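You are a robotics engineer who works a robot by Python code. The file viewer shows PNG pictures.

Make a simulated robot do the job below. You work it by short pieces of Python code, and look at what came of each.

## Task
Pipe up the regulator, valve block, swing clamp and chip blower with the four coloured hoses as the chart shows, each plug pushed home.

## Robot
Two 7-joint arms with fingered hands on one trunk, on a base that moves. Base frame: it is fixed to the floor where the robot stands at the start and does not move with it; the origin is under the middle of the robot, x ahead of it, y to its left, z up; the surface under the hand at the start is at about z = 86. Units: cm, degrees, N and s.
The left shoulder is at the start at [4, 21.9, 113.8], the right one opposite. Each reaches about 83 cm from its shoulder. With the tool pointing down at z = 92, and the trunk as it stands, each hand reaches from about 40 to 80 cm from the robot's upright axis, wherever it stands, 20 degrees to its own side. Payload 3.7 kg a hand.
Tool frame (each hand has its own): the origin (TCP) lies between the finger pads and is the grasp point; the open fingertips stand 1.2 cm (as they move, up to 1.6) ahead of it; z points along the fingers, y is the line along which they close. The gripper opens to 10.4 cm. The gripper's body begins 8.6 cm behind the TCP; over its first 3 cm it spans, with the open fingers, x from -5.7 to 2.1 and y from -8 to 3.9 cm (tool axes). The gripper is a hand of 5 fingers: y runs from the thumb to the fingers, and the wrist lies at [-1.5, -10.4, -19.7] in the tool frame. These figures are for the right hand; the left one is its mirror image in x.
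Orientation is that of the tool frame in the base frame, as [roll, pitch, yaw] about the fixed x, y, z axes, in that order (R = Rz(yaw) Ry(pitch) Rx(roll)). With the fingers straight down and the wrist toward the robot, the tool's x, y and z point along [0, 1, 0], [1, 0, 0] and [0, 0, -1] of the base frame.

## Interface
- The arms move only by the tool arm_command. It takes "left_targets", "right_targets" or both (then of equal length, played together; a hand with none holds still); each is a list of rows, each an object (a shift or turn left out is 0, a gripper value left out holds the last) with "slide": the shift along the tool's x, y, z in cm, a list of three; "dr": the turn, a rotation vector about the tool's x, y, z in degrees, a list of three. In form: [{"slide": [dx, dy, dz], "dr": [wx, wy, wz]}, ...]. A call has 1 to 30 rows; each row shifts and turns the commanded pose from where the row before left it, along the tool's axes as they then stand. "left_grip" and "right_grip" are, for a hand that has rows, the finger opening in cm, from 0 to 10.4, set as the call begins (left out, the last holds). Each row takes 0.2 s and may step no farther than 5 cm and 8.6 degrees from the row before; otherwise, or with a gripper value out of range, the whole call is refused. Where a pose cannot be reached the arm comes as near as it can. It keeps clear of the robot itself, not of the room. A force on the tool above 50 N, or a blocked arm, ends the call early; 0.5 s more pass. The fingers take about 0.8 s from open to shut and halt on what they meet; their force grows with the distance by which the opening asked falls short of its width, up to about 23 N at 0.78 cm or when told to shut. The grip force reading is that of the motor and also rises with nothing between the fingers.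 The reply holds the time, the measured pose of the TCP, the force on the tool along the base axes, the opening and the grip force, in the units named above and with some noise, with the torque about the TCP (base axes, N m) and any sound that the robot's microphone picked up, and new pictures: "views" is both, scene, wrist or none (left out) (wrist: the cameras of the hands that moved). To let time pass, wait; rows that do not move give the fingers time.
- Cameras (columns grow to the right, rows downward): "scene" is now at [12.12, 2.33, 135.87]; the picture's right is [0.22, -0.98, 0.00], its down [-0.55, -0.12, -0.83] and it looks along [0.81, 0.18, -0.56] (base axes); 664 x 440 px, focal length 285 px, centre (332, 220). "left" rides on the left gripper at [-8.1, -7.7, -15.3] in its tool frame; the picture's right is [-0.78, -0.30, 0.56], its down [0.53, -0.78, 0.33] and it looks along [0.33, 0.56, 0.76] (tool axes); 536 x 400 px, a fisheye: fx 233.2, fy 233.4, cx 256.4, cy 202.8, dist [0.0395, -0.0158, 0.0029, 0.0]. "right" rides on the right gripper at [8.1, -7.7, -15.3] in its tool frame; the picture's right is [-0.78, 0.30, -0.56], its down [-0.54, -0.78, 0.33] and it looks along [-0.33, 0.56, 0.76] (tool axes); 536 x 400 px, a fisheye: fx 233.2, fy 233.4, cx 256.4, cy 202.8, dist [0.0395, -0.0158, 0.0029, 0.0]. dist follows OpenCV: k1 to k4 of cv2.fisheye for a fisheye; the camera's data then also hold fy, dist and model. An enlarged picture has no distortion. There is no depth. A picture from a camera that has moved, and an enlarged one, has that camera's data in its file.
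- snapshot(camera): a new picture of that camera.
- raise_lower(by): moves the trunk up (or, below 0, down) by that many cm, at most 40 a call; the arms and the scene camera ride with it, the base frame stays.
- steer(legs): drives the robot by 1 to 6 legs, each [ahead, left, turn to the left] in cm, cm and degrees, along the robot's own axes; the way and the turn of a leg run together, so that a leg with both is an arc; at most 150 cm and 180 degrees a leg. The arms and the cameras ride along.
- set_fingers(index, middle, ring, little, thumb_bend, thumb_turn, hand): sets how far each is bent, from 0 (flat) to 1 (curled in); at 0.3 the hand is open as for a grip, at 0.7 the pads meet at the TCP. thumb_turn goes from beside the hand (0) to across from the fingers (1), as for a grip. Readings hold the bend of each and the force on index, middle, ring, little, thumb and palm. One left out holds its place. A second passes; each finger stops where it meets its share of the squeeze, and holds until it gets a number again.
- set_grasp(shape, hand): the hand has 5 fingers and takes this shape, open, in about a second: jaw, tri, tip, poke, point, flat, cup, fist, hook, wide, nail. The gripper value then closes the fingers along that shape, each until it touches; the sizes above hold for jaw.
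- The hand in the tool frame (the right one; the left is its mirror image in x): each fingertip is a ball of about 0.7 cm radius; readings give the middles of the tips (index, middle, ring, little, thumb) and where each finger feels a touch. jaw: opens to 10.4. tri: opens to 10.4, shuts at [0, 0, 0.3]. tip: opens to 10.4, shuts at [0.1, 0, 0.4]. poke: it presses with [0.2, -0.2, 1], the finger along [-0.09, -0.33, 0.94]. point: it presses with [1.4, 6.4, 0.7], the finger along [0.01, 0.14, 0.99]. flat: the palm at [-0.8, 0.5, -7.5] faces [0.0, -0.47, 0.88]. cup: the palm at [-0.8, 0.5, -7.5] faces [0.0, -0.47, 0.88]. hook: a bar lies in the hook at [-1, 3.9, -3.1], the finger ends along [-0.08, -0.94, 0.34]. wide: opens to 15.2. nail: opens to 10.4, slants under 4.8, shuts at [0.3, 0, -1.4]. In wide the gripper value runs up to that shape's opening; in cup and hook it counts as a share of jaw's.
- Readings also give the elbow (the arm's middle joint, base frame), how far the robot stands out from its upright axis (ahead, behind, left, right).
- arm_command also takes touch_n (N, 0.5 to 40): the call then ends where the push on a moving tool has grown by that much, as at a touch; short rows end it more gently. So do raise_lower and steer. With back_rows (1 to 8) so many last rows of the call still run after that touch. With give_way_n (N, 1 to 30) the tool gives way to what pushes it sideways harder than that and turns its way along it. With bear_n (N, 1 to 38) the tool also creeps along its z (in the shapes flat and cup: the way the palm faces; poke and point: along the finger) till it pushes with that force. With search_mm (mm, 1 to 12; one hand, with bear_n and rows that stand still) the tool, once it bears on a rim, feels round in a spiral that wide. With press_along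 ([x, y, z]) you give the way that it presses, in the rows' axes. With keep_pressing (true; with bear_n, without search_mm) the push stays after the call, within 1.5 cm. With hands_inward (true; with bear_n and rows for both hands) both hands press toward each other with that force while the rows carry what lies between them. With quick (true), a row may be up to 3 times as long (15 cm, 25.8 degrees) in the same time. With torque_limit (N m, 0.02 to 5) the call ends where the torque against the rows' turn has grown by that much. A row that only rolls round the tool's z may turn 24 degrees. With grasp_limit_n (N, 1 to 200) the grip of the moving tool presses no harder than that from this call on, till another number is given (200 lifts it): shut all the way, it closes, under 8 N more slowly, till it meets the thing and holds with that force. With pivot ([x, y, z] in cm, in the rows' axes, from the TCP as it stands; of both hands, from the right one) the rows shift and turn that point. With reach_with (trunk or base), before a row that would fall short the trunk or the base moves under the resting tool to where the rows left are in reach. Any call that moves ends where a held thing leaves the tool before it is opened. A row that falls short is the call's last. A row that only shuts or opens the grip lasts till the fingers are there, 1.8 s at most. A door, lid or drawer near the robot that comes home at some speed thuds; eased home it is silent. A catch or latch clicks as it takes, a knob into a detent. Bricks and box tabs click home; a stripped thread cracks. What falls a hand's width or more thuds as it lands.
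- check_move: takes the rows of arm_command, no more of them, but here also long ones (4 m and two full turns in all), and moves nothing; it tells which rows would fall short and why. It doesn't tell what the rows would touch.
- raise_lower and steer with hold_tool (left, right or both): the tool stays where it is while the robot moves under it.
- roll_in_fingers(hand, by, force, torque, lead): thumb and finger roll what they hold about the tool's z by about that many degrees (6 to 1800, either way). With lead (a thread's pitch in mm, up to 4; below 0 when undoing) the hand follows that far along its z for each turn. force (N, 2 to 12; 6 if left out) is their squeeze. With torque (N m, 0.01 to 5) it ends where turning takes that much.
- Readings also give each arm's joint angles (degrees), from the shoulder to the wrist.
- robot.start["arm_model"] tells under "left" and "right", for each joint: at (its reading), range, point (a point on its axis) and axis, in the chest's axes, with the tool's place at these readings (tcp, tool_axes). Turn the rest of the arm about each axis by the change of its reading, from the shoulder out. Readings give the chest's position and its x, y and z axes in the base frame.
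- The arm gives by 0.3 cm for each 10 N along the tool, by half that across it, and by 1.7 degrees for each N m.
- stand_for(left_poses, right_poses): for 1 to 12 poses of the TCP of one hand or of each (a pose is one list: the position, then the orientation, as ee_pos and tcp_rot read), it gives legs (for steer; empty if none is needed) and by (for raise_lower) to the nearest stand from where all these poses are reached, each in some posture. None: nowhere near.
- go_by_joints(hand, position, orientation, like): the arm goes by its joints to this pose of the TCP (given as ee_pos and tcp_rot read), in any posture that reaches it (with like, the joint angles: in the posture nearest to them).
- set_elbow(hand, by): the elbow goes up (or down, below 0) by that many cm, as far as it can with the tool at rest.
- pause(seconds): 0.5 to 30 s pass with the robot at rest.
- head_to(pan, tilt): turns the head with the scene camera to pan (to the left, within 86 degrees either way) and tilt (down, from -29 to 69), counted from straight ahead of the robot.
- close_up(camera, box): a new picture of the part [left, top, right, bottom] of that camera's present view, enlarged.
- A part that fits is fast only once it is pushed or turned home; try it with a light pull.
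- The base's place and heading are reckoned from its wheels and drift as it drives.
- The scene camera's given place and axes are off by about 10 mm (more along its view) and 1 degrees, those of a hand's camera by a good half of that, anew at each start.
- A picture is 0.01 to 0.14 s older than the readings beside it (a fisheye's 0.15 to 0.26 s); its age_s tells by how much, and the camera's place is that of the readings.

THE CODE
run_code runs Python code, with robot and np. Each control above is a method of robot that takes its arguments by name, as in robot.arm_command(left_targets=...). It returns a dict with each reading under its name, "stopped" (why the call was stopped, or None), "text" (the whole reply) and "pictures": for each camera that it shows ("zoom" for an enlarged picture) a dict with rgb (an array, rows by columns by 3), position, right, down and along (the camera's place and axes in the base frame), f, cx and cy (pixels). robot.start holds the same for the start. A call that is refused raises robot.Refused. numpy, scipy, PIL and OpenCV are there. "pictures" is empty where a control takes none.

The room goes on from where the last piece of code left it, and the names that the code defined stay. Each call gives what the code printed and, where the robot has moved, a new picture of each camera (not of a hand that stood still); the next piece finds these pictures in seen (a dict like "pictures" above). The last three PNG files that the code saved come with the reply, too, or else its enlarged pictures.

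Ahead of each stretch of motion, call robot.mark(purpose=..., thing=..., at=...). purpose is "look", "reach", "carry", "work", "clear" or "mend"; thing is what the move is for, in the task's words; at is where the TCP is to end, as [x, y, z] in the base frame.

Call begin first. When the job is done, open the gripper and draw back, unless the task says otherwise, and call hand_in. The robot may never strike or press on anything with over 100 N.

Request:
begin()

```text
The code runs in /workdir/runs/start0.
t: 0.0
left_ee_pos: [47.36, 31.77, 116.68]
left_tcp_rot: [-180.0, 0.0, 90.0]
left_force: [-1.0, -0.4, -1.2]
left_wrist_torque: [-0.02, 0.01, -0.04]
left_gripper_width: 10.35
left_grasp_force: 0.0
left_shape: jaw
left_bend: [0.3, 0.3, 0.3, 0.3, 0.3, 0.97]
left_finger forces: [0.0, 0.0, 0.0, 0.1, 0.1, 0.0]
left_fingertips: [[-0.6, 5.78, 0.3], [1.15, 5.96, 0.4], [2.8, 5.99, -0.02], [4.22, 5.78, -1.9], [0.01, -5.87, 0.23]]
left_joint angles: [87.9, 55.4, -39.5, 102.5, 71.9, -109.8, 34.4]
left_elbow: [22.88, 46.93, 114.65]
right_ee_pos: [52.65, -13.14, 125.5]
right_tcp_rot: [-179.9, 0.0, 90.0]
right_force: [0.3, -0.5, 0.5]
right_wrist_torque: [0.0, -0.01, 0.01]
right_gripper_width: 10.37
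right_grasp_force: 0.0
right_shape: jaw
right_bend: [0.3, 0.3, 0.3, 0.3, 0.3, 0.97]
right_finger forces: [0.1, 0.1, 0.0, 0.0, 0.0, 0.0]
right_fingertips: [[0.55, 5.8, 0.34], [-1.1, 5.88, 0.36], [-2.86, 5.87, 0.05], [-4.35, 5.73, -1.97], [0.02, -5.86, 0.16]]
right_joint angles: [136.8, 28.3, -101.5, 78.3, -80.2, 85.2, -131.3]
right_elbow: [23.71, -34.86, 134.49]
trunk travel left (down, up): [-37.5, 9.6]
robot x, y, heading: [0.21, 0.11, 0.2]
stands out: [60.2, 35.9, 55.2, 42.4]
chest position: [0.15, -0.01, 113.74]
chest axes: [[1.0, 0.0, -0.002], [0.0, 1.0, -0.0009], [0.002, 0.0009, 1.0]]
head pan, tilt: [12.7, 34.2]
at 0 s; pictures: scene, right, left
```

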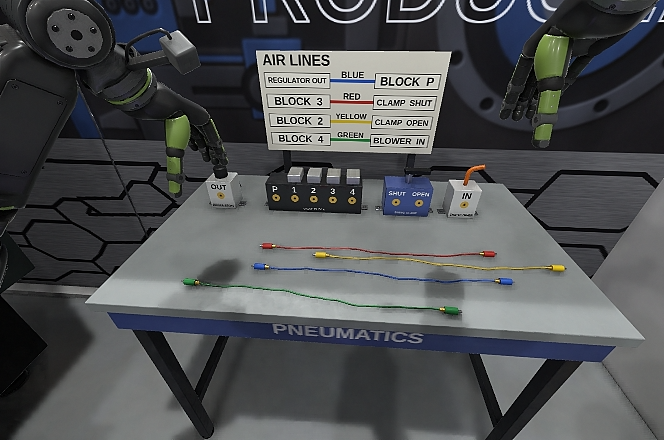

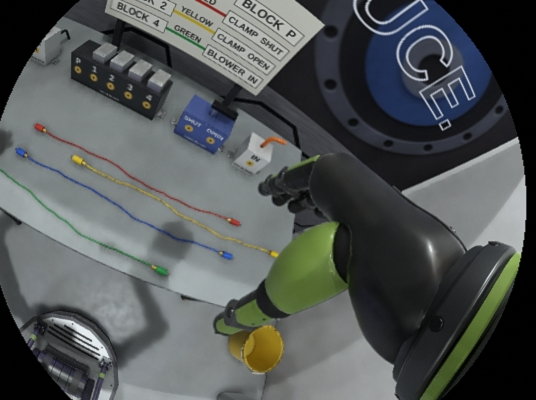

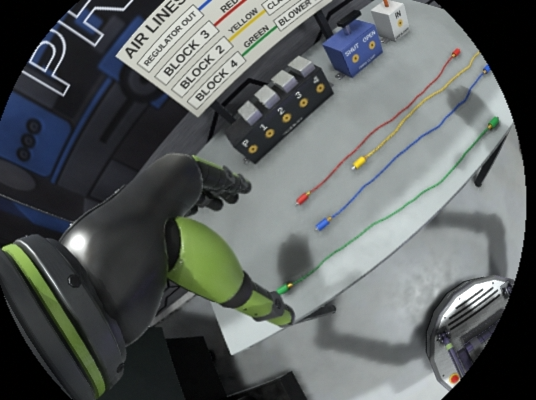

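```python
import pprint
s=robot.start
print(s.keys())
pprint.pprint(s['arm_model'])
for k,p in s['pictures'].items():
    print(k,{a:b for a,b in p.items() if a!='rgb'})
r1=robot.close_up(camera='scene',box=[250,40,450,170])
r2=robot.close_up(camera='scene',box=[190,150,370,230])
r3=robot.close_up(camera='scene',box=[350,150,510,230])
print({a:b for a,b in r3['pictures']['zoom'].items() if a!='rgb'}, r3['pictures']['zoom']['rgb'].shape)
```

```text
dict_keys(['stopped', 'text', 't', 'left_ee_pos', 'left_tcp_rot', 'left_force', 'left_wrist_torque', 'left_gripper_width', 'left_grasp_force', 'left_shape', 'left_bend', 'left_finger forces', 'left_fingertips', 'left_joint angles', 'left_elbow', 'right_ee_pos', 'right_tcp_rot', 'right_force', 'right_wrist_torque', 'right_gripper_width', 'right_grasp_force', 'right_shape', 'right_bend', 'right_finger forces', 'right_fingertips', 'right_joint angles', 'right_elbow', 'trunk travel left (down, up)', 'robot x, y, heading', 'stands out', 'chest position', 'chest axes', 'head pan, tilt', 'pictures', 'arm_model'])
{'left': {'at': [87.85, 55.39, -39.52, 102.54, 71.9, -109.76, 34.41],
          'axis': [[0.0, -1.0, -0.0009],
                   [0.0355, -0.0009, 0.9994],
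                   [-0.5676, -0.8231, 0.0194],
                   [0.6119, -0.4375, -0.6589],
                   [-0.4144, 0.5321, -0.7383],
                   [-0.4502, -0.8249, -0.3418],
                   [-0.6042, -0.0004, 0.7968]],
          'point': [[3.77, 14.96, 0.08],
                    [3.77, 21.81, 0.09],
                    [9.17, 29.65, -0.1],
                    [22.88, 47.2, 0.97],
                    [28.11, 43.66, 8.18],
                    [36.36, 33.07, 22.88],
                    [39.68, 33.07, 18.5]],
          'range': [[-66.0, 170.0],
                    [-23.0, 147.0],
                    [-147.0, 147.0],
                    [2.0, 144.0],
                    [-164.0, 164.0],
                    [-115.0, 115.0],
                    [-172.0, 172.0]],
          'slides': [False, False, False, False, False, False, False],
          'tcp': [46.86, 31.58, 3.19],
          'tool_axes': [[0.0, 1.0, 0.0005],
                        [1.0, 0.0, 0.003],
                        [0.003, 0.0005, -1.0]]},
 'right': {'at': [136.81, 28.34, -101.48, 78.28, -80.18, 85.15, -131.34],
           'axis': [[0.0, -1.0, -0.0009],
                    [0.7305, 0.0006, -0.6829],
                    [0.6011, -0.4753, 0.6425],
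                    [-0.6514, 0.1745, 0.7384],
                    [0.5756, 0.7478, 0.331],
                    [-0.5983, 0.661, -0.453],
                    [0.6041, 0.0007, -0.7969]],
           'point': [[3.77, -15.16, 0.05],
                     [3.77, -22.02, 0.05],
                     [9.49, -26.54, 6.16],
                     [23.77, -35.37, 20.84],
                     [30.15, -29.64, 25.11],
                     [41.61, -14.75, 31.7],
                     [44.93, -14.75, 27.32]],
           'range': [[-66.0, 170.0],
                     [-23.0, 147.0],
                     [-147.0, 147.0],
                     [2.0, 144.0],
                     [-164.0, 164.0],
                     [-115.0, 115.0],
                     [-172.0, 172.0]],
           'slides': [False, False, False, False, False, False, False],
           'tcp': [52.11, -13.24, 12.01],
           'tool_axes': [[0.0001, 1.0, 0.001],
                         [1.0, -0.0001, 0.0029],
                         [0.0029, 0.001, -1.0]]}}
scene {'position': array([ 12.12,   2.33, 135.87]), 'right': array([ 2.192e-01, -9.757e-01,  4.000e-04]), 'down': array([-0.5501, -0.124 , -0.8258]), 'along': array([ 0.8058,  0.1808, -0.5639]), 'f': 284.6, 'cx': 332.0, 'cy': 220.0, 'age_s': 0.034}
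right {'position': array([ 44.9 ,  -5.02, 140.71]), 'right': array([ 0.2962, -0.7754,  0.5577]), 'down': array([-0.7779, -0.5346, -0.3302]), 'along': array([ 0.5541, -0.3361, -0.7616]), 'f': 233.2, 'cx': 256.4, 'cy': 202.8, 'fy': 233.4, 'dist': array([ 0.0395, -0.0158,  0.0029,  0.    ]), 'model': 'fisheye', 'age_s': 0.249}
left {'position': array([ 39.76,  23.67, 131.96]), 'right': array([-0.2969, -0.7774, -0.5545]), 'down': array([-0.7777,  0.5338, -0.332 ]), 'along': array([ 0.5541,  0.3327, -0.763 ]), 'f': 233.2, 'cx': 256.4, 'cy': 202.8, 'fy': 233.4, 'dist': array([ 0.0395, -0.0158,  0.0029,  0.    ]), 'model': 'fisheye', 'age_s': 0.214}
{'position': array([ 12.12,   2.33, 135.87]), 'right': array([ 2.192e-01, -9.757e-01,  4.000e-04]), 'down': array([-0.5501, -0.124 , -0.8258]), 'along': array([ 0.8058,  0.1808, -0.5639]), 'f': 1181.1, 'cx': -74.7, 'cy': 344.5, 'age_s': 0.034} (440, 664, 3)
at 0 s; pictures: 002_zoom.png, 003_zoom.png, 004_zoom.png
```

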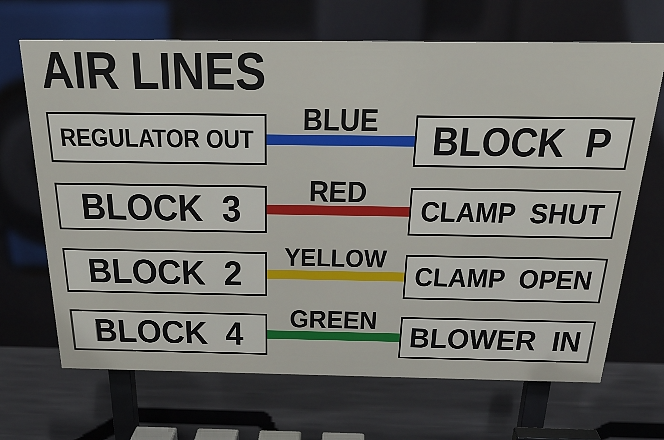

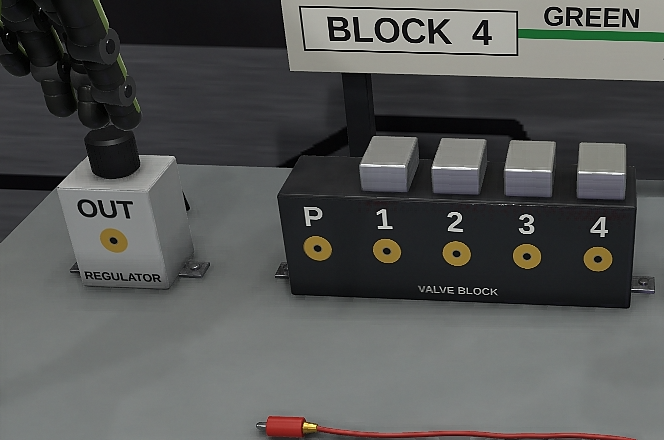

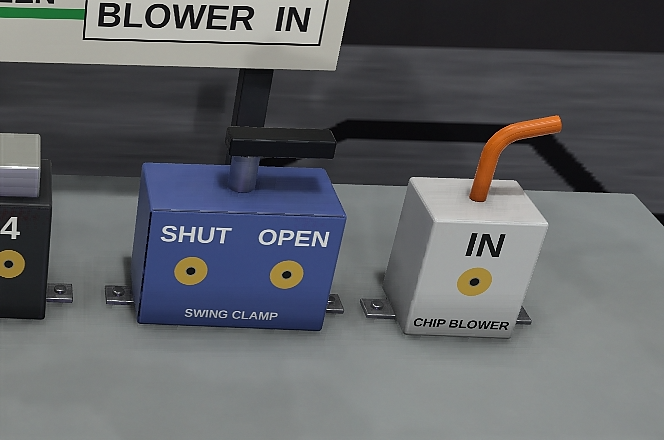

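```python
r1=robot.close_up(camera='scene',box=[170,230,290,300])
r2=robot.close_up(camera='scene',box=[430,235,580,325])
r3=robot.close_up(camera='scene',box=[240,225,340,285])
```

```text
at 0 s; pictures: 005_zoom.png, 006_zoom.png, 007_zoom.png
```

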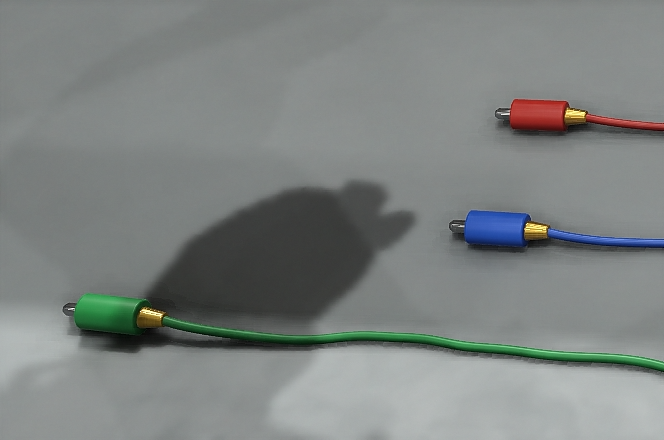

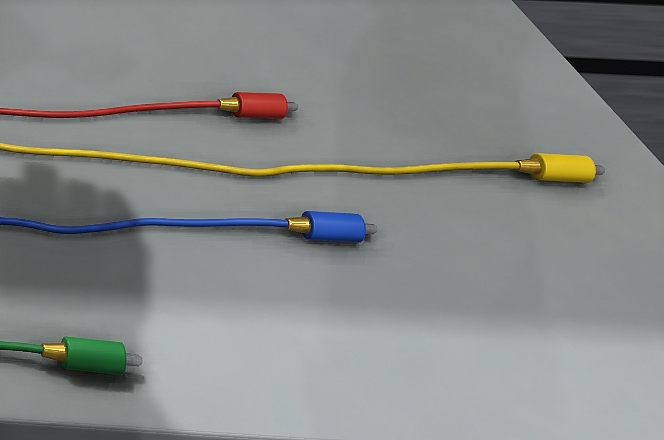

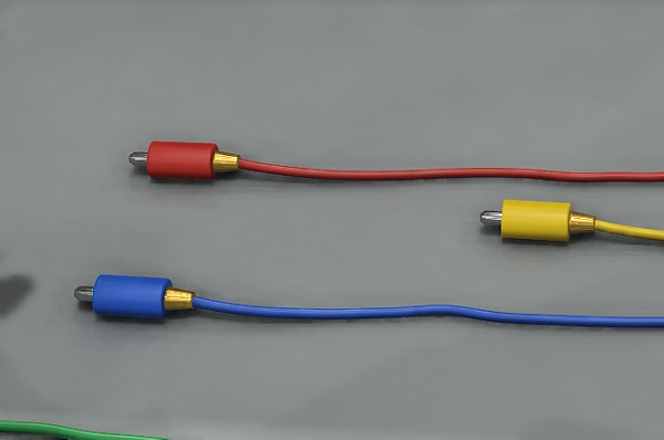

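```python
import cv2, os
from PIL import Image
from scipy.spatial.transform import Rotation as Rot
np.set_printoptions(precision=2,suppress=True,linewidth=160)
def ray(p,u,v):
    if p.get('model')=='fisheye':
        K=np.array([[p['f'],0,p['cx']],[0,p['fy'],p['cy']],[0,0,1.]])
        xy=cv2.fisheye.undistortPoints(np.array([[[u,v]]],float),K,np.array(p['dist'],float))[0,0]
    else:
        xy=((u-p['cx'])/p['f'],(v-p['cy'])/p.get('fy',p['f']))
    d=np.array(p['right'])*xy[0]+np.array(p['down'])*xy[1]+np.array(p['along'])
    return np.array(p['position'],float),d/np.linalg.norm(d)
def proj(p,X):
    d=np.array(X,float)-p['position']
    c=np.array([d@p['right'],d@p['down'],d@p['along']])
    if p.get('model')=='fisheye':
        r=np.hypot(c[0],c[1]); th=np.arctan2(r,c[2]); k=p['dist']
        td=th*(1+k[0]*th**2+k[1]*th**4+k[2]*th**6+k[3]*th**8)
        return np.array([p['cx']+p['f']*td*c[0]/r,p['cy']+p['fy']*td*c[1]/r])
    return np.array([p['cx']+p['f']*c[0]/c[2],p['cy']+p.get('fy',p['f'])*c[1]/c[2]])
def onz(p,u,v,z):
    o,d=ray(p,u,v); return o+d*(z-o[2])/d[2]
def tri(rs):
    A=np.zeros((3,3));b=np.zeros(3)
    for o,d in rs:
        M=np.eye(3)-np.outer(d,d);A+=M;b+=M@o
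    X=np.linalg.solve(A,b)
    return X,[float(np.linalg.norm(np.cross(X-o,d))) for o,d in rs]
def cu(cam,box):
    return robot.close_up(camera=cam,box=[int(round(b)) for b in box])['pictures']['zoom']
S0=robot.start['pictures']
zl1=cu('left',[220,50,340,170])
zl2=cu('left',[310,0,420,90])
zr1=cu('right',[60,30,200,130])
print({a:b for a,b in zl1.items() if a!='rgb'},zl1['rgb'].shape)
```

```text
{'position': array([ 39.76,  23.67, 131.96]), 'right': array([-0.3 , -0.78, -0.55]), 'down': array([-0.78,  0.53, -0.33]), 'along': array([ 0.55,  0.33, -0.76]), 'f': 825.5, 'cx': 163.9, 'cy': 653.0, 'age_s': 0.214} (536, 536, 3)
at 0 s; pictures: 008_zoom.png, 009_zoom.png, 010_zoom.png
```

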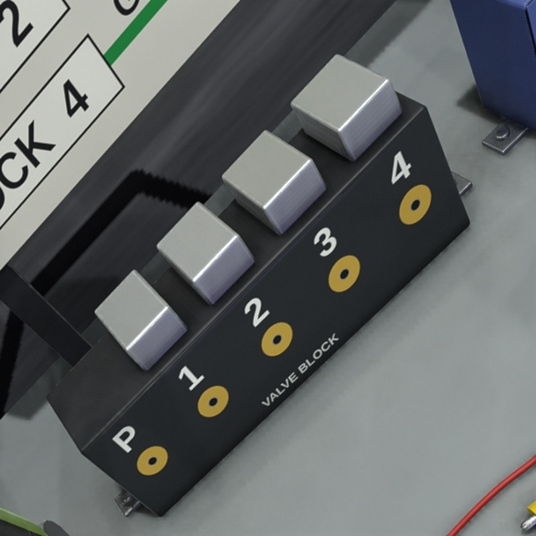

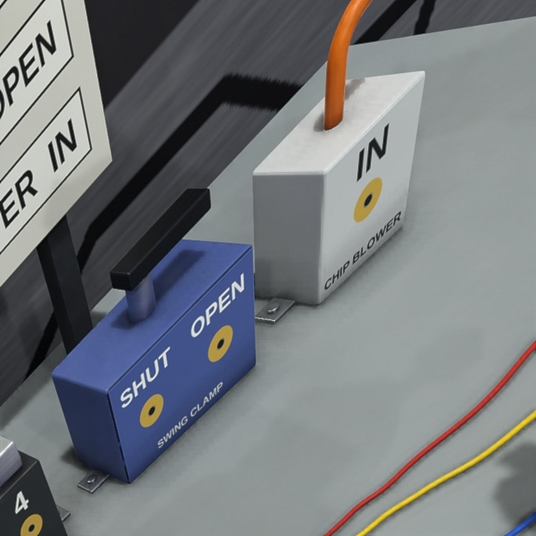

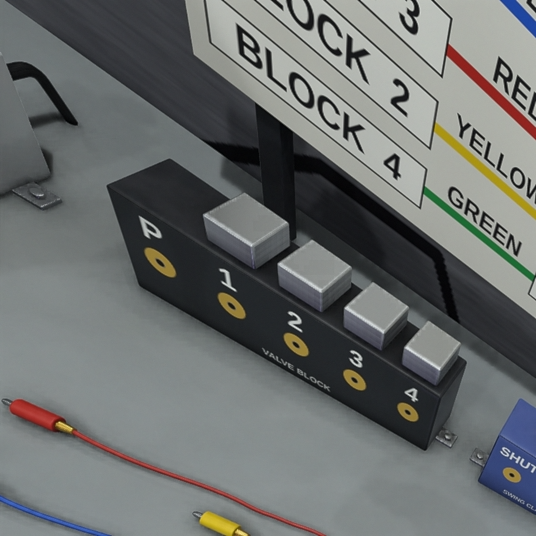

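```python
zr2=cu('right',[165,85,295,185])
zr3=cu('right',[5,20,95,90])
zs1=cu('scene',[190,150,370,230])
```

```text
at 0 s; pictures: 011_zoom.png, 012_zoom.png, 013_zoom.png
```

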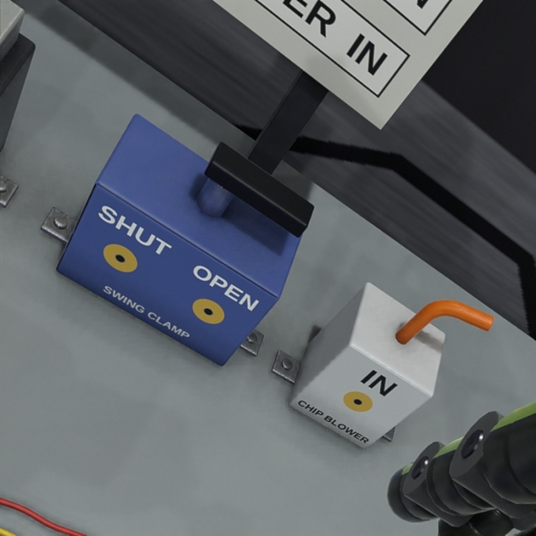

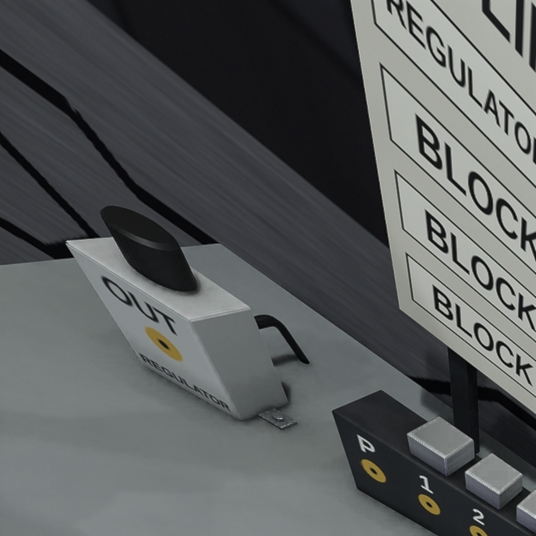

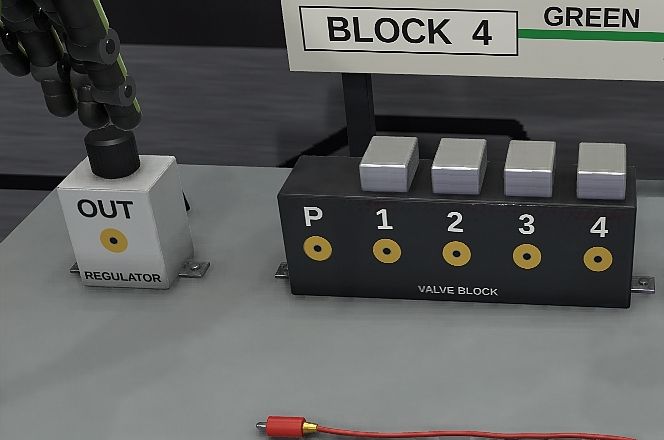

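```python
zs2=cu('scene',[350,150,510,230])
def ring(p,u,v,R=25):
    # centroid of the brass ring (hole filled)
    im=p['rgb'].astype(float); 
    m=((im[...,0]-im[...,2])>45)&(im[...,0]>90)&(im[...,1]>0.6*im[...,0])
    from scipy import ndimage as ni
    m=ni.binary_fill_holes(m)
    lab,n=ni.label(m)
    best=None
    for i in range(1,n+1):
        yy,xx=np.nonzero(lab==i)
        if len(xx)<20: continue
        d=np.hypot(xx.mean()-u,yy.mean()-v)
        if d<R and (best is None or d<best[0]): best=(d,xx.mean(),yy.mean(),len(xx))
    return best[1:3] if best else None
obs={
'OUT':[(zs1,114,240),(zr3,164,344)],
'P':[(zs1,317,248),(zl1,152,460),(zr1,160,262)],
'1':[(zs1,387,251),(zl1,213,401),(zr1,231,305)],
'2':[(zs1,456,254),(zl1,277,339),(zr1,296,344)],
'3':[(zs1,527,256),(zl1,344,273),(zr1,355,380)],
'4':[(zs1,597,259),(zl1,415,204),(zr1,407,412)],
'SHUT':[(zs2,190,271),(zl2,151,411),(zr2,120,258)],
'OPEN':[(zs2,286,274),(zl2,221,343),(zr2,208,311)],
'IN':[(zs2,474,282),(zl2,368,199),(zr2,358,402)]}
OBS0={}
for k,l in obs.items():
    rs=[];OBS0[k]=[]
    for p,u,v in l:
        c=ring(p,u,v); rs.append(ray(p,*c)); OBS0[k].append((p,c[0],c[1]))
    X,e=tri(rs); print(k,X,np.array(e), tri(rs[1:])[0] if len(rs)>2 else '')
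zl3=cu('left',[265,150,375,305])
zl4=cu('left',[430,35,530,145])
zr4=cu('right',[140,200,290,290])
```

```text
OUT [80.45 53.46 92.17] [0.21 0.21] 
P [83.22 36.39 91.98] [0.33 0.23 0.18] [83.11 36.49 92.13]
1 [84.09 30.58 91.95] [0.33 0.26 0.2 ] [83.97 30.7  92.1 ]
2 [84.98 24.78 91.91] [0.33 0.29 0.23] [84.84 24.91 92.05]
3 [85.87 18.97 91.85] [0.32 0.32 0.26] [85.73 19.11 92.  ]
4 [86.78 13.14 91.79] [0.31 0.34 0.29] [86.64 13.29 91.92]
SHUT [88.88 -0.05 91.63] [0.26 0.42 0.4 ] [88.76  0.11 91.71]
OPEN [89.91 -6.91 91.59] [0.22 0.46 0.45] [89.82 -6.77 91.64]
IN [ 91.95 -20.21  91.49] [0.16 0.53 0.57] [ 91.96 -20.17  91.41]
at 0 s; pictures: 015_zoom.png, 016_zoom.png, 017_zoom.png
```

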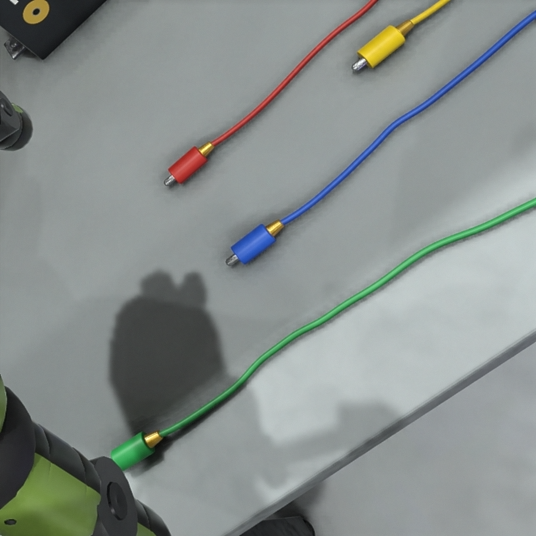

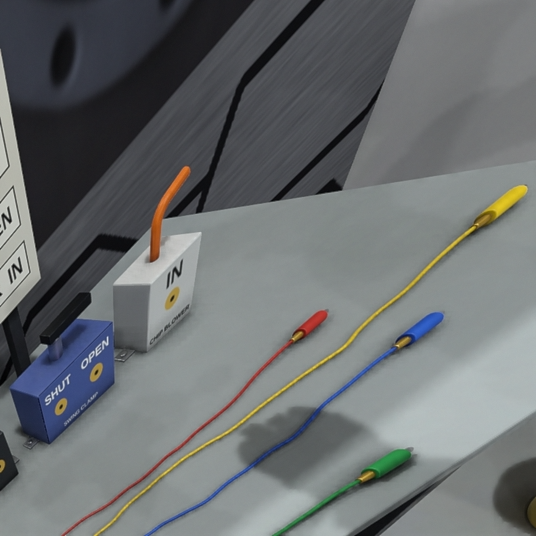

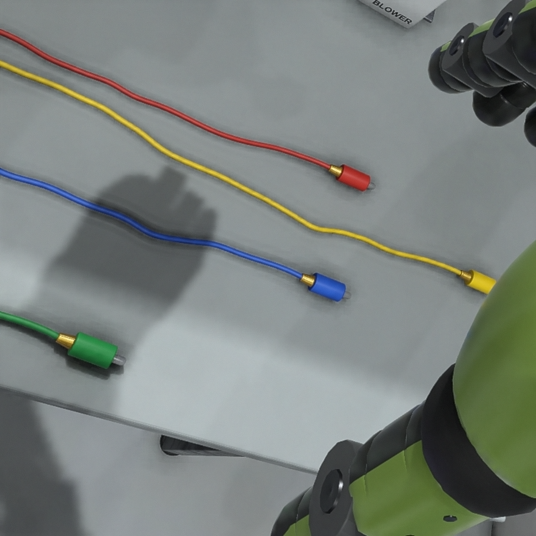

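```python
sp={'gL':(190,282),'bL':(260,266),'rL':(267,245),'yL':(320,255),'gR':(452,311),'bR':(506,281),'rR':(489,254),'yR':(558,268)}
ZP={}
tiles=[]
for k,(u,v) in sp.items():
    p=cu('scene',[u-30,v-20,u+30,v+20]); ZP[k]=p
    tiles.append(cv2.resize(p['rgb'],(498,330)))
print(p['rgb'].shape,p['f'])
Image.fromarray(np.vstack([np.hstack(tiles[0:2]),np.hstack(tiles[2:4])])).save('a.png')
Image.fromarray(np.vstack([np.hstack(tiles[4:6]),np.hstack(tiles[6:8])])).save('b.png')
```

```text
(440, 664, 3) 3130.7
at 0 s; pictures: a.png, b.png
```

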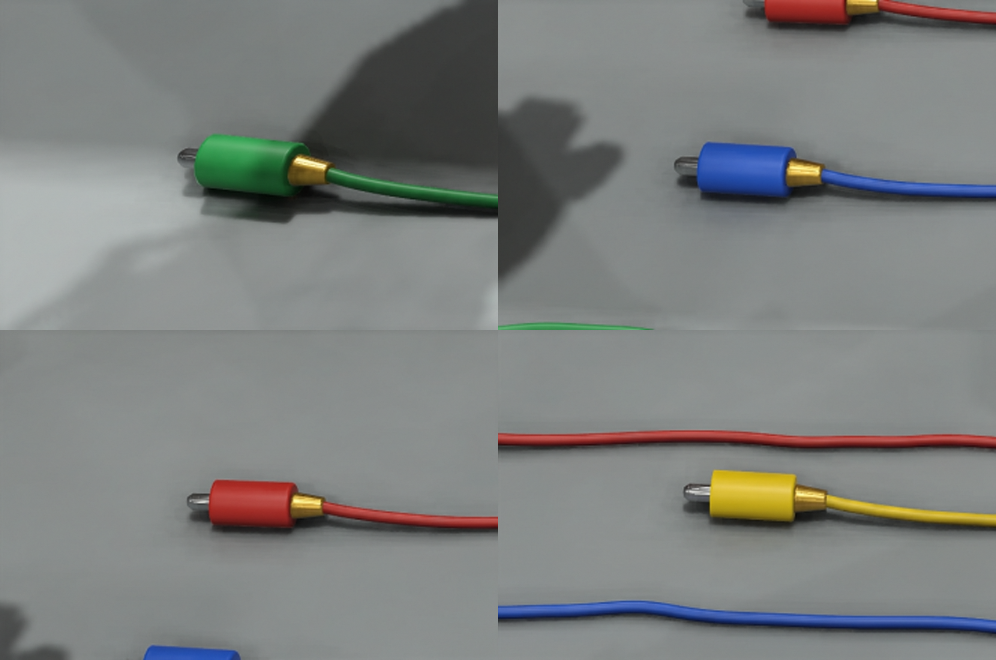

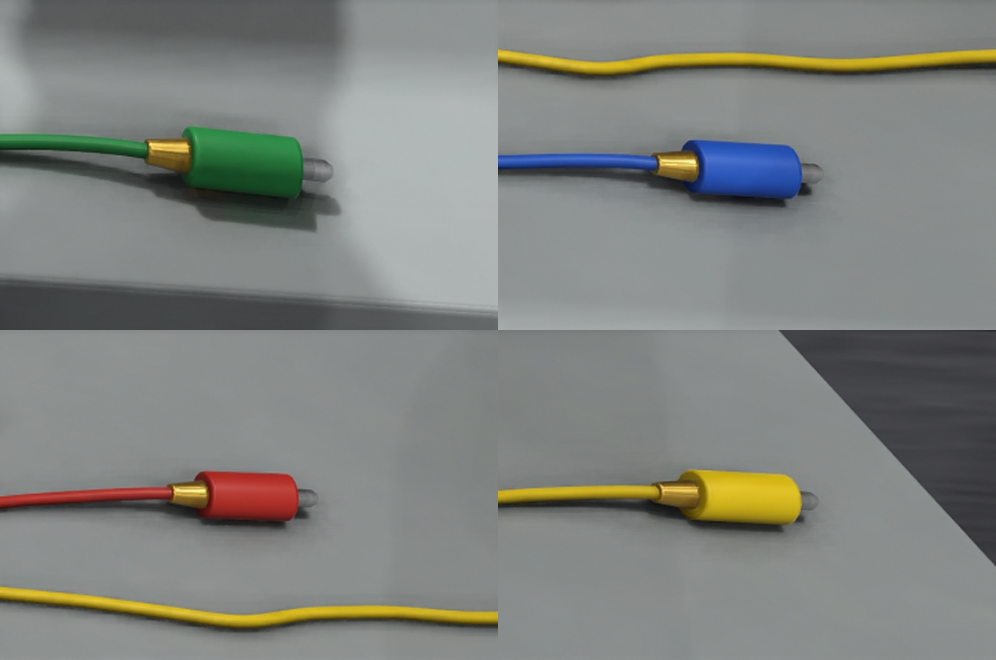

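```python
from scipy import ndimage as ni
def cmask(im,c):
    hsv=cv2.cvtColor(im,cv2.COLOR_RGB2HSV); h,s,v=[hsv[...,i].astype(int) for i in range(3)]
    if c=='r': return ((h<8)|(h>170))&(s>110)&(v>40)
    if c=='g': return (h>55)&(h<85)&(s>110)&(v>30)
    if c=='b': return (h>100)&(h<125)&(s>120)&(v>40)
    if c=='y': return (h>22)&(h<33)&(s>140)&(v>70)
def body(p,c,u,v,k=None,dist=70):
    m=cmask(p['rgb'],c).astype(np.uint8)
    if k is None: k=int(p['f']*0.95/dist)|1
    m=cv2.morphologyEx(m,cv2.MORPH_OPEN,cv2.getStructuringElement(cv2.MORPH_ELLIPSE,(k,k)))
    lab,n=ni.label(m);best=None
    for i in range(1,n+1):
        yy,xx=np.nonzero(lab==i); d=np.hypot(xx.mean()-u,yy.mean()-v)
        if best is None or d<best[0]: best=(d,xx.mean(),yy.mean(),len(xx))
    return best[1:3]
ho={'gL':[], 'bL':[(zl3,253,244)],'rL':[(zl3,187,165),(zr1,35,415)],'yL':[(zl3,382,47),(zr1,219,524)],'gR':[(zl4,390,463),(zr4,93,351)],'bR':[(zl4,425,325),(zr4,328,288)],'rR':[(zl4,313,322),(zr4,354,179)],'yR':[(zl4,505,202)]}
for k in sp:
    c=body(ZP[k],k[0],332,220)
    rs=[ray(ZP[k],*c)]+[ray(p,u,v) for p,u,v in ho[k]]
    print(k,np.array(c),onz(ZP[k],*c,86.75), *(tri(rs) if len(rs)>1 else []))
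ax={'gL':((178,156),(329,174)),'bL':((675-498,166),(822-498,174)),'rL':((188,502-330),(324,507-330)),'yL':((684-498,492-330),(826-498,499-330)),
'gR':((333,171),(146,151)),'bR':((824-498,174),(654-498,165)),'rR':((317,499-330),(169,494-330)),'yR':((819-498,501-330),(655-498,492-330))}
for k,(a,b) in ax.items():
    A=onz(ZP[k],a[0]*4/3,a[1]*4/3,86.75);B=onz(ZP[k],b[0]*4/3,b[1]*4/3,86.75)
    print(k,A,B,np.linalg.norm(A-B),np.degrees(np.arctan2(*(A-B)[1::-1])))
p=ZP['yL']
print('len',np.linalg.norm(onz(p,(711-498)*4/3,(494-330)*4/3,86.75)-onz(p,(795-498)*4/3,(498-330)*4/3,86.75)))
o,d=ray(p,332,220); t=(86.75-o[2])/d[2]; print('dia',49*4/3/p['f']*t*(d@p['along'])*(d@p['along']),t)
sc=S0['scene']
for uv in [(86,301),(645,340),(502,183),(205,180)]: print(onz(sc,*uv,86))
for uv in [(256,50),(452,51),(433,153),(268,149)]:
    o,d=ray(sc,*uv); print(o,d)
```

```text
gL [319.59 220.28] [50.12 44.87 86.75]
bL [324.61 225.6 ] [58.5  31.12 86.75] [58.24 30.99 87.  ] [0.024232038370659598, 0.024232038370648124]
rL [332.14 231.08] [66.31 32.46 86.75] [64.99 32.04 88.21] [0.4049587683637227, 0.32607974095403947, 0.3106977983826318]
yL [338.49 220.51] [65.94 17.43 86.75] [64.59 17.44 88.15] [0.4247956898287016, 0.35667840367456044, 0.3542373807661085]
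gR [329.59 217.22] [ 55.04 -13.67  86.75] [ 53.76 -12.86  88.26] [0.31087166908652564, 0.610327628368827, 0.5446200674742295]
bR [335.29 226.23] [ 66.45 -27.02  86.75] [ 64.98 -26.02  88.13] [0.18408009129452585, 0.7239470094139016, 0.63556205741941]
rR [337.14 221.49] [ 75.94 -25.38  86.75] [ 74.47 -24.57  87.86] [0.16720062556573656, 0.6871568961934275, 0.6423244594876265]
yR [335.48 223.33] [ 74.01 -40.67  86.75] [ 73.88 -40.59  87.04] [0.15441116281037373, 0.1544111628103686]
gL [50.05 46.79 86.75] [50.38 42.23 86.75] 4.574747240658294 94.12952270711915
bL [58.19 33.12 86.75] [58.84 28.69 86.75] 4.481744908011978 98.30506449335222
rL [65.94 34.44 86.75] [66.67 30.   86.75] 4.500514743684272 99.43504966148582
yL [65.62 19.56 86.75] [66.28 15.12 86.75] 4.485372818241941 98.46232041149607
gR [ 55.26 -15.75  86.75] [ 54.86 -11.2   86.75] 4.564934599596363 -85.03186863800353
bR [ 66.73 -29.02  86.75] [ 66.05 -24.44  86.75] 4.634021805310785 -81.54431674040585
rR [ 76.24 -27.33  86.75] [ 75.47 -22.82  86.75] 4.570652012099976 -80.29643451559207
yR [ 74.3  -42.62  86.75] [ 73.66 -38.02  86.75] 4.647154949226629 -82.00927864634839
len 2.652045974355782
dia 1.527473070821048 74.4328189747625
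[40.81 64.03 86.  ]
[ 56.7  -49.34  86.  ]
[122.31 -39.85  86.  ]
[99.53 72.86 86.  ]
[ 12.12   2.33 135.87] [ 0.9   0.43 -0.06]
[ 12.12   2.33 135.87] [ 0.99 -0.13 -0.06]
[ 12.12   2.33 135.87] [ 0.93 -0.13 -0.34]
[ 12.12   2.33 135.87] [ 0.85  0.41 -0.34]
at 0 s; pictures: none, as the robot has not moved
```

```python
from scipy.optimize import least_squares
def corr(p,c):
    # c: 3 shift (cm, camera axes), 3 turn (deg, camera axes)
    Rm=np.array([p['right'],p['down'],p['along']]).T
    Rm=Rot.from_matrix(Rm).as_matrix()
    R2=Rm@Rot.from_rotvec(np.radians(c[3:6])).as_matrix()
    q=dict(p); q['position']=np.array(p['position'])+Rm@c[:3]; q['right'],q['down'],q['along']=R2.T
    return q
def camof(p):
    return min(S0,key=lambda k:np.linalg.norm(S0[k]['position']-p['position']))
O=[]
for k,l in OBS0.items():
    for p,u,v in l: O.append((k,camof(p),p,u,v))
for k in sp:
    O.append((k,'scene',ZP[k],*body(ZP[k],k[0],332,220)))
    for p,u,v in ho[k]: O.append((k,camof(p),p,u,v))
ports=list(OBS0); plugs=list(sp); cams=['scene','left','right']
def unpack(x):
    C={c:x[6*i:6*i+6] for i,c in enumerate(cams)}
    th,u0,zp,zt=x[18:22]; U=np.array([np.cos(np.radians(th)),np.sin(np.radians(th)),0]);W=np.array([-U[1],U[0],0])
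    P={k:U*u0+W*x[22+i]+[0,0,zp] for i,k in enumerate(ports)}
    for i,k in enumerate(plugs): P[k]=np.array([x[31+2*i],x[32+2*i],zt])
    return C,P,U,W
def res(x):
    C,P,U,W=unpack(x); r=[]
    for k,c,p,u,v in O:
        o,d=ray(corr(p,C[c]),u,v); e=P[k]-o; r+=list(np.cross(d,e/np.linalg.norm(e))/(0.0005 if k in ports else 0.0012))
    for c in cams:
        s=1 if c=='scene' else 0.6
        r+=list(C[c][:3]/(0.7*s))+list(C[c][3:]/(0.65*s))
    return np.array(r)
x0=np.r_[np.zeros(18),8.8,87.7,92,87.5,[40.5,23.2,17.4,11.5,5.6,-.3,-13.6,-20.6,-34],np.array([onz(ZP[k],332,220,87.5)[:2] for k in plugs]).ravel()]
so=least_squares(res,x0); C0,P0,U,W=unpack(so.x)
sd=np.sqrt(np.diag(np.linalg.inv(so.jac.T@so.jac)))
print(so.cost,len(so.fun),C0,so.x[18:31],sd[:22])
for k,X in P0.items(): print(k,X,round(X@U,2),round(X@W,2))
scc=corr(sc,C0['scene']); zt=so.x[21]-0.75
for uv in [(86,301),(645,340),(502,183)]: X=onz(scc,*uv,zt); print('table',X,X@U,X@W)
for uv in [(597,275),(632,347),(664,402),(3,293),(45,345),(208,437)]: X=onz(scc,*uv,0); print('floor',X,X@U,X@W)
```

```text
6.279841462960743 156 {'scene': array([-0.56, -0.47, -0.04, -0.15,  0.18,  0.11]), 'left': array([ 0.16,  0.28, -0.29,  0.29,  0.02,  0.34]), 'right': array([ 0.12, -0.16,  0.4 ,  0.35,  0.01, -0.31])} [  8.19  87.29  92.29  88.38  41.51  24.01  18.16  12.31   6.46   0.61 -12.57 -19.4  -32.61] [0.33 0.41 0.44 0.25 0.24 0.16 0.33 0.32 0.32 0.23 0.2  0.21 0.36 0.31 0.3  0.27 0.19 0.23 0.28 0.86 0.77 0.81]
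OUT [80.48 53.53 92.29] 87.29 41.51
P [82.98 36.21 92.29] 87.29 24.01
1 [83.81 30.42 92.29] 87.29 18.16
2 [84.64 24.63 92.29] 87.29 12.31
3 [85.48 18.84 92.29] 87.29 6.46
4 [86.31 13.05 92.29] 87.29 0.61
SHUT [88.19  0.   92.29] 87.29 -12.57
OPEN [89.16 -6.76 92.29] 87.29 -19.4
IN [ 91.05 -19.84  92.29] 87.29 -32.61
gL [49.21 44.13 88.38] 55.0 36.66
bL [57.37 30.68 88.38] 61.16 22.19
rL [64.96 31.99 88.38] 68.86 22.4
yL [64.51 17.41 88.38] 66.34 8.04
gR [ 53.77 -12.81  88.38] 51.39 -20.35
bR [ 64.88 -25.89  88.38] 60.52 -34.87
rR [ 74.12 -24.31  88.38] 69.9 -34.63
yR [ 72.19 -39.17  88.38] 65.87 -49.06
table [40.23 62.82 87.63] 48.7755519767717 56.44613177011772
table [ 55.35 -47.62  87.63] 47.99554279556769 -55.01889027714989
table [118.94 -38.46  87.63] 112.23979119553493 -55.01472188407452
floor [ 181.27 -139.15    0.  ] 159.5837444927426 -163.5682305890076
floor [ 126.96 -129.49    0.  ] 107.21007667369484 -146.2601536180343
floor [  99.94 -126.84    0.  ] 80.83983523236263 -139.79132390552022
floor [ 84.7  226.11   0.  ] 116.06326844215074 211.7275921468996
floor [ 62.81 165.52   0.  ] 85.7601853457951 154.87419448466378
floor [45.26 61.01  0.  ] 53.48967321427584 53.93605886921449
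at 0 s; pictures: none, as the robot has not moved
```

```python
a=cu('right',[0,270,170,400]); b=cu('left',[390,250,536,400]); c=cu('scene',[0,200,664,440])
```

```text
at 0 s; pictures: 026_zoom.png, 027_zoom.png, 028_zoom.png
```

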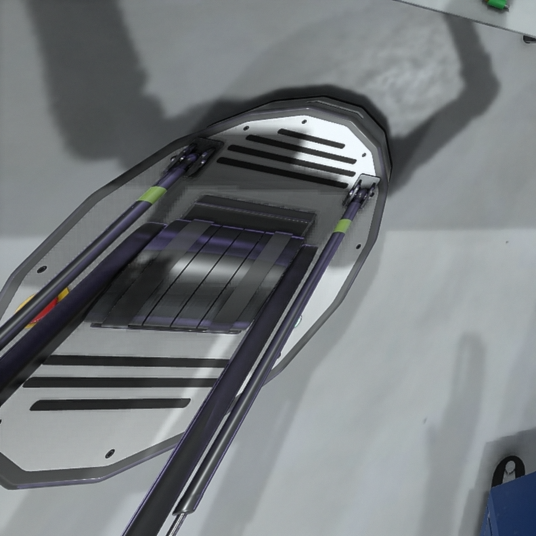

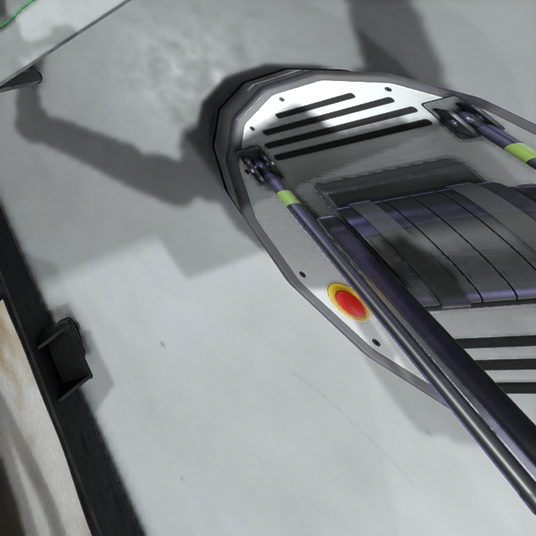

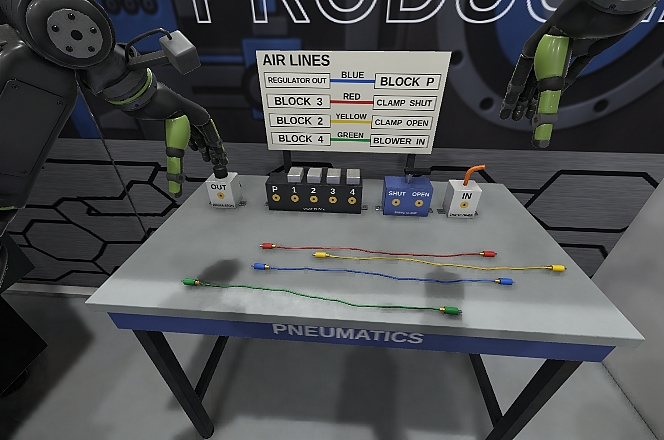

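```python
AM=robot.start['arm_model']
def fk(hand,q,full=False):
    m=AM[hand]; R=np.eye(3); t=np.zeros(3); pts=[];axs=[]
    for i in range(7):
        a=np.array(m['axis'][i]);a=a/np.linalg.norm(a); p=np.array(m['point'][i])
        pts.append(R@p+t);axs.append(R@a)
        Ri=Rot.from_rotvec(a*np.radians(q[i]-m['at'][i])).as_matrix()
        t=R@(p-Ri@p)+t; R=R@Ri
    T=R@np.array(m['tcp'])+t; Rt=R@np.array(m['tool_axes']).T
    return (T,Rt,np.array(pts),np.array(axs)) if full else (T,Rt)
def ik(hand,T,Rt,q0,it=60,wnull=0.3):
    rg=np.array(AM[hand]['range']); q=np.array(q0,float); mid=rg.mean(1);half=(rg[:,1]-rg[:,0])/2
    for k in range(it):
        Tc,Rc,pts,axs=fk(hand,q,True)
        e=np.r_[T-Tc,20*Rot.from_matrix(Rt@Rc.T).as_rotvec()]
        J=np.vstack([np.cross(axs,Tc-pts).T,20*axs.T])
        Jp=J.T@np.linalg.inv(J@J.T+1.0*np.eye(6))
        n=np.linalg.norm(e); 
        dq=Jp@(e*min(1,10/max(n,1e-9)))
        if k<it-10: dq+=(np.eye(7)-np.linalg.pinv(J)@J)@(-wnull*((q-mid)/half)**5)
        q=np.clip(q+np.degrees(dq),rg[:,0],rg[:,1])
    Tc,Rc,pts,axs=fk(hand,q,True)
    err=np.linalg.norm(np.r_[T-Tc,20*Rot.from_matrix(Rt@Rc.T).as_rotvec()])
    return q,err,np.minimum(q-rg[:,0],rg[:,1]-q).min(),pts
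def graspR(hand,yaw,beta,rho=0):
    # pin direction at 'yaw' (deg); tool z leans by beta toward the pin; rho rolls the wrist to the hand's own side
    a=np.array([np.cos(np.radians(yaw)),np.sin(np.radians(yaw)),0]); dn=np.array([0,0,-1.]);b=np.radians(beta)
    z=a*np.sin(b)+dn*np.cos(b); x=a*np.cos(b)-dn*np.sin(b)
    if hand=='left': x=-x
    R=np.array([x,np.cross(z,x),z]).T
    return Rot.from_rotvec(a*np.radians(rho if hand=='right' else -rho)).as_matrix()@R
def test(hand,ub,wb,hz,u,w,z,yaw,beta,rho,q0,hd=0):
    Rz=Rot.from_euler('z',-hd,degrees=True).as_matrix()
    return ik(hand,Rz@np.array([u-ub,w-wb,z-hz]),Rz@graspR(hand,yaw,beta,rho),q0)
qL=AM['left']['at'];qR=AM['right']['at']
for hz in (113.7,123):
  for dw in (-10,0,15,30,45):
    for (du,yaw,rho,z) in ((44,90,0,88),(64,0,0,92),(64,0,20,92)):
        out=[]
        for q0 in (qR,[87.9,55.4,-39.5,102.5,71.9,-109.8,34.4],[40,20,-30,80,0,0,0]):
            q,e,mg,pts=test('right',0,0,hz,du,dw-21.9,z,yaw,22,rho,q0); out.append(f"{np.round(q).astype(int)} e{e:.1f} m{mg:.0f}")
        print(hz,dw,du,yaw,rho,*out)
```

```text
113.7 -10 44 90 0 [  64   86  -79  115 -103   36 -139] e0.0 m29 [ 33  84 -45 115  76 -39  39] e0.0 m29 [  4  69  -5 115  71 -55  33] e0.0 m29
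113.7 -10 64 0 0 [  97   32 -111   72 -120   87  -38] e0.0 m28 [  75   33  -72   72   33 -101  128] e0.0 m14 [ 51  -6   8  72 -47 -95  79] e0.0 m17
113.7 -10 64 0 20 [  94   41 -100   72 -110   79  -45] e0.0 m36 [ 78  40 -71  72  53 -91 129] e0.0 m24 [ 57  -8  25  72 -39 -98  73] e0.0 m15
113.7 0 44 90 0 [  65   74  -79  124 -126   46 -112] e0.0 m20 [ 40  70 -50 124  55 -54  61] e0.0 m20 [ 20  58 -23 124  53 -66  51] e0.0 m20
113.7 0 64 0 0 [  98   19 -114   69 -114   90  -31] e0.0 m25 [  79   21  -78   69   37 -106  137] e0.0 m9 [  52  -11   -4   69  -45 -102   91] e0.0 m12
113.7 0 64 0 20 [  96   30 -103   72 -108   82  -34] e0.0 m33 [ 79  29 -74  72  52 -95 139] e0.0 m20 [  54   -9    6   72  -31 -105   89] e0.0 m10
113.7 15 44 90 0 [  72   47  -86  126 -141   65  -86] e0.0 m18 [ 55  45 -67 126  37 -73  83] e0.0 m18 [ 39  37 -48 126  33 -82  70] e0.0 m18
113.7 15 64 0 0 [  95   -6 -112   47 -109   95  -31] e0.0 m17 [  81   -4  -80   47   36 -107  141] e0.0 m8 [  63  -17  -28   47  -26 -109  116] e0.0 m6
113.7 15 64 0 20 [  96    8 -105   60 -103   85  -25] e0.0 m30 [  80    7  -73   60   48 -100  147] e0.0 m15 [  60  -11  -22   60  -10 -109  118] e0.0 m6
113.7 30 44 90 0 [  88   17 -103  112 -140   67  -63] e0.0 m24 [ 65  17 -79 112  31 -81  97] e0.0 m32 [ 50  13 -64 112  22 -89  82] e0.0 m26
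113.7 30 64 0 0 [  80  -23 -105    2 -122   83  -63] e17.9 m0 [ 86 -23 -77  19  29 -94 136] e9.5 m0 [ 87 -23  -7   2 -38 -93 138] e19.9 m0
113.7 30 64 0 20 [  89  -23  -98   10 -109   86  -39] e7.0 m0 [ 86 -23 -72  10  45 -88 139] e7.2 m0 [ 82 -23 -37  13   8 -91 137] e8.6 m0
113.7 45 44 90 0 [  90  -11 -105   85 -132   65  -61] e0.0 m12 [ 69  -9 -84  85  30 -79 101] e0.0 m14 [ 65 -10 -81  85  27 -81  97] e0.0 m13
113.7 45 64 0 0 [  85  -23 -109    2 -115   97  -44] e33.7 m0 [  82  -14  -79   38   33 -115  155] e28.0 m0 [ 95 -23   2   2 -42 -91 155] e38.0 m0
113.7 45 64 0 20 [  88  -23 -101    2 -106   87  -37] e27.3 m0 [ 84 -17 -74  32  40 -96 155] e19.7 m6 [ 87 -23  -1   4 -29 -87 148] e29.9 m0
123 -10 44 90 0 [  55   79  -85  108 -115   23 -134] e0.0 m36 [ 27  77 -53 108  66 -29  40] e0.0 m36 [ -1  60 -11 108  64 -48  26] e0.0 m36
123 -10 64 0 0 [  86   30 -111   67 -126   80  -34] e0.0 m35 [ 53  23 -43  67   4 -97 117] e0.0 m18 [ 44  -5   8  67 -45 -85  87] e0.0 m18
123 -10 64 0 20 [  83   39  -99   68 -116   71  -42] e0.0 m44 [ 58  33 -52  68  35 -87 123] e0.0 m28 [ 47  -3  18  68 -29 -90  82] e0.0 m20
123 0 44 90 0 [  41   68  -68  117 -140   39 -111] e0.0 m24 [ 29  65 -52 117  42 -43  62] e0.0 m27 [  6  45 -16 117  43 -61  39] e0.0 m27
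123 0 64 0 0 [  87   17 -113   63 -121   85  -28] e0.0 m30 [  54   10  -44   63   -3 -102  121] e0.0 m13 [ 45  -8  -9  63 -40 -94 101] e0.0 m15
123 0 64 0 20 [  85   28 -103   68 -115   75  -31] e0.0 m40 [ 58  22 -50  68  27 -95 130] e0.0 m20 [ 45  -4  -2  68 -21 -96  99] e0.0 m19
123 15 44 90 0 [  51   44  -80  118 -156   59  -91] e0.0 m8 [ 36  41 -61 118  24 -64  76] e0.0 m26 [ 16  25 -34 118  19 -74  51] e0.0 m26
123 15 64 0 0 [  82   -9 -111   38 -118   89  -30] e0.0 m14 [  65  -10  -60   38    7 -100  135] e0.0 m13 [ 58 -17 -31  38 -25 -98 124] e0.0 m6
123 15 64 0 20 [  85    6 -105   56 -111   79  -24] e0.0 m29 [ 61   1 -51  56  18 -97 137] e0.0 m18 [ 53  -9 -26  56  -9 -98 123] e0.0 m14
123 30 44 90 0 [  74   16 -106  105 -154   64  -63] e0.0 m10 [ 43  15 -72 105  14 -75  85] e0.0 m38 [ 30   9 -56 105   7 -78  69] e0.0 m32
123 30 64 0 0 [  81  -16 -108   36 -121   96  -26] e10.3 m7 [  70  -16  -72   36   17 -101  146] e9.8 m7 [ 98 -23 147  52   2  65 -30] e37.5 m0
123 30 64 0 20 [  77  -23 -100    2 -113   74  -44] e10.5 m0 [ 79 -23 -66   2  33 -73 138] e11.1 m0 [ 74 -23 -18   8 -17 -80 138] e11.6 m0
123 45 44 90 0 [  77  -13 -110   78 -144   61  -59] e0.0 m10 [ 51 -10 -80  78  13 -73  93] e0.0 m13 [ 48 -11 -77  78  11 -73  90] e0.0 m12
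123 45 64 0 0 [  67  -23 -109    2 -125   77  -55] e33.2 m0 [ 84 -23 -69   2  18 -64 141] e33.1 m0 [108 -23 147  68  27  78 -12] e59.1 m0
123 45 64 0 20 [  78  -23 -103    2 -112   82  -29] e29.0 m0 [ 77 -23 -65   2  25 -80 150] e30.0 m0 [ 74 -23  -9   7 -30 -84 151] e30.4 m0
at 0 s; pictures: none, as the robot has not moved
```

```python
def uw(X): return np.array([X@U,X@W,X[2]])
ac=corr(a,C0['right']);bc=corr(b,C0['left'])
X,e=tri([ray(ac,45,310),ray(bc,348,302)]);print('estop',X,e)
X,e=tri([ray(ac,190,158),ray(bc,256,163)]);print('rodL',X,e)
X,e=tri([ray(ac,365,190),ray(bc,455,117)]);print('rodR',X,e)
for z in (10,25):
  print([onz(ac,*p,z)[:2] for p in [(320,98),(385,130),(392,200),(240,108)]],[onz(bc,*p,z)[:2] for p in [(310,68),(215,105),(212,150),(250,80)]])
for p in [(0,235),(145,536),(88,375),(40,80)]: print('left things',uw(onz(bc,*p,0)),uw(onz(bc,*p,30)))
for p in [(492,485),(510,458),(528,40)]: print('right things',uw(onz(ac,*p,0)),uw(onz(ac,*p,30)))
rc=corr(S0['right'],C0['right']);print('bucket',uw(onz(rc,262,348,25)),uw(onz(rc,240,350,0)))
print('leg',uw(onz(corr(zr4,C0['right']),165,445,0)))
Image.fromarray(np.hstack([S0['left']['rgb'],S0['right']['rgb']])).resize((1608,600)).save('a.png')
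```

```text
estop [-9.14 17.98 24.19] [0.41276550003753326, 0.41276550003754703]
rodL [13.36 16.26 29.3 ] [0.4406309203638026, 0.44063092036381224]
rodR [ 12.26 -17.04  24.4 ] [0.17784063512539025, 0.17784063512537887]
[array([24.04,  5.54]), array([ 21.18, -14.34]), array([  7.09, -26.53]), array([17.84, 19.14])] [array([23.91, -9.5 ]), array([22.45, 14.24]), array([13.52, 21.95]), array([25.34,  3.1 ])]
[array([26.48,  4.31]), array([ 23.95, -13.29]), array([ 11.48, -24.07]), array([20.99, 16.35])] [array([25.81, -5.43]), array([24.53, 15.39]), array([16.69, 22.15]), array([27.06,  5.62])]
left things [17.9  99.52  0.  ] [23.44 80.94 30.  ]
left things [-40.3   93.83   0.  ] [-21.52  76.54  30.  ]
left things [-16.25  89.83   0.  ] [-2.94 73.45 30.  ]
left things [53.08 53.64  0.  ] [50.63 45.49 30.  ]
right things [-60.22 -85.34   0.  ] [-37.95 -69.59  30.  ]
right things [-56.63 -89.26   0.  ] [-35.13 -72.67  30.  ]
right things [ 52.77 -53.68   0.  ] [ 50.92 -44.69  30.  ]
bucket [ 34.25 -97.89  25.  ] [ 28.61 -99.16   0.  ]
leg [ 52.81 -52.27   0.  ]
at 0 s; pictures: a.png
```

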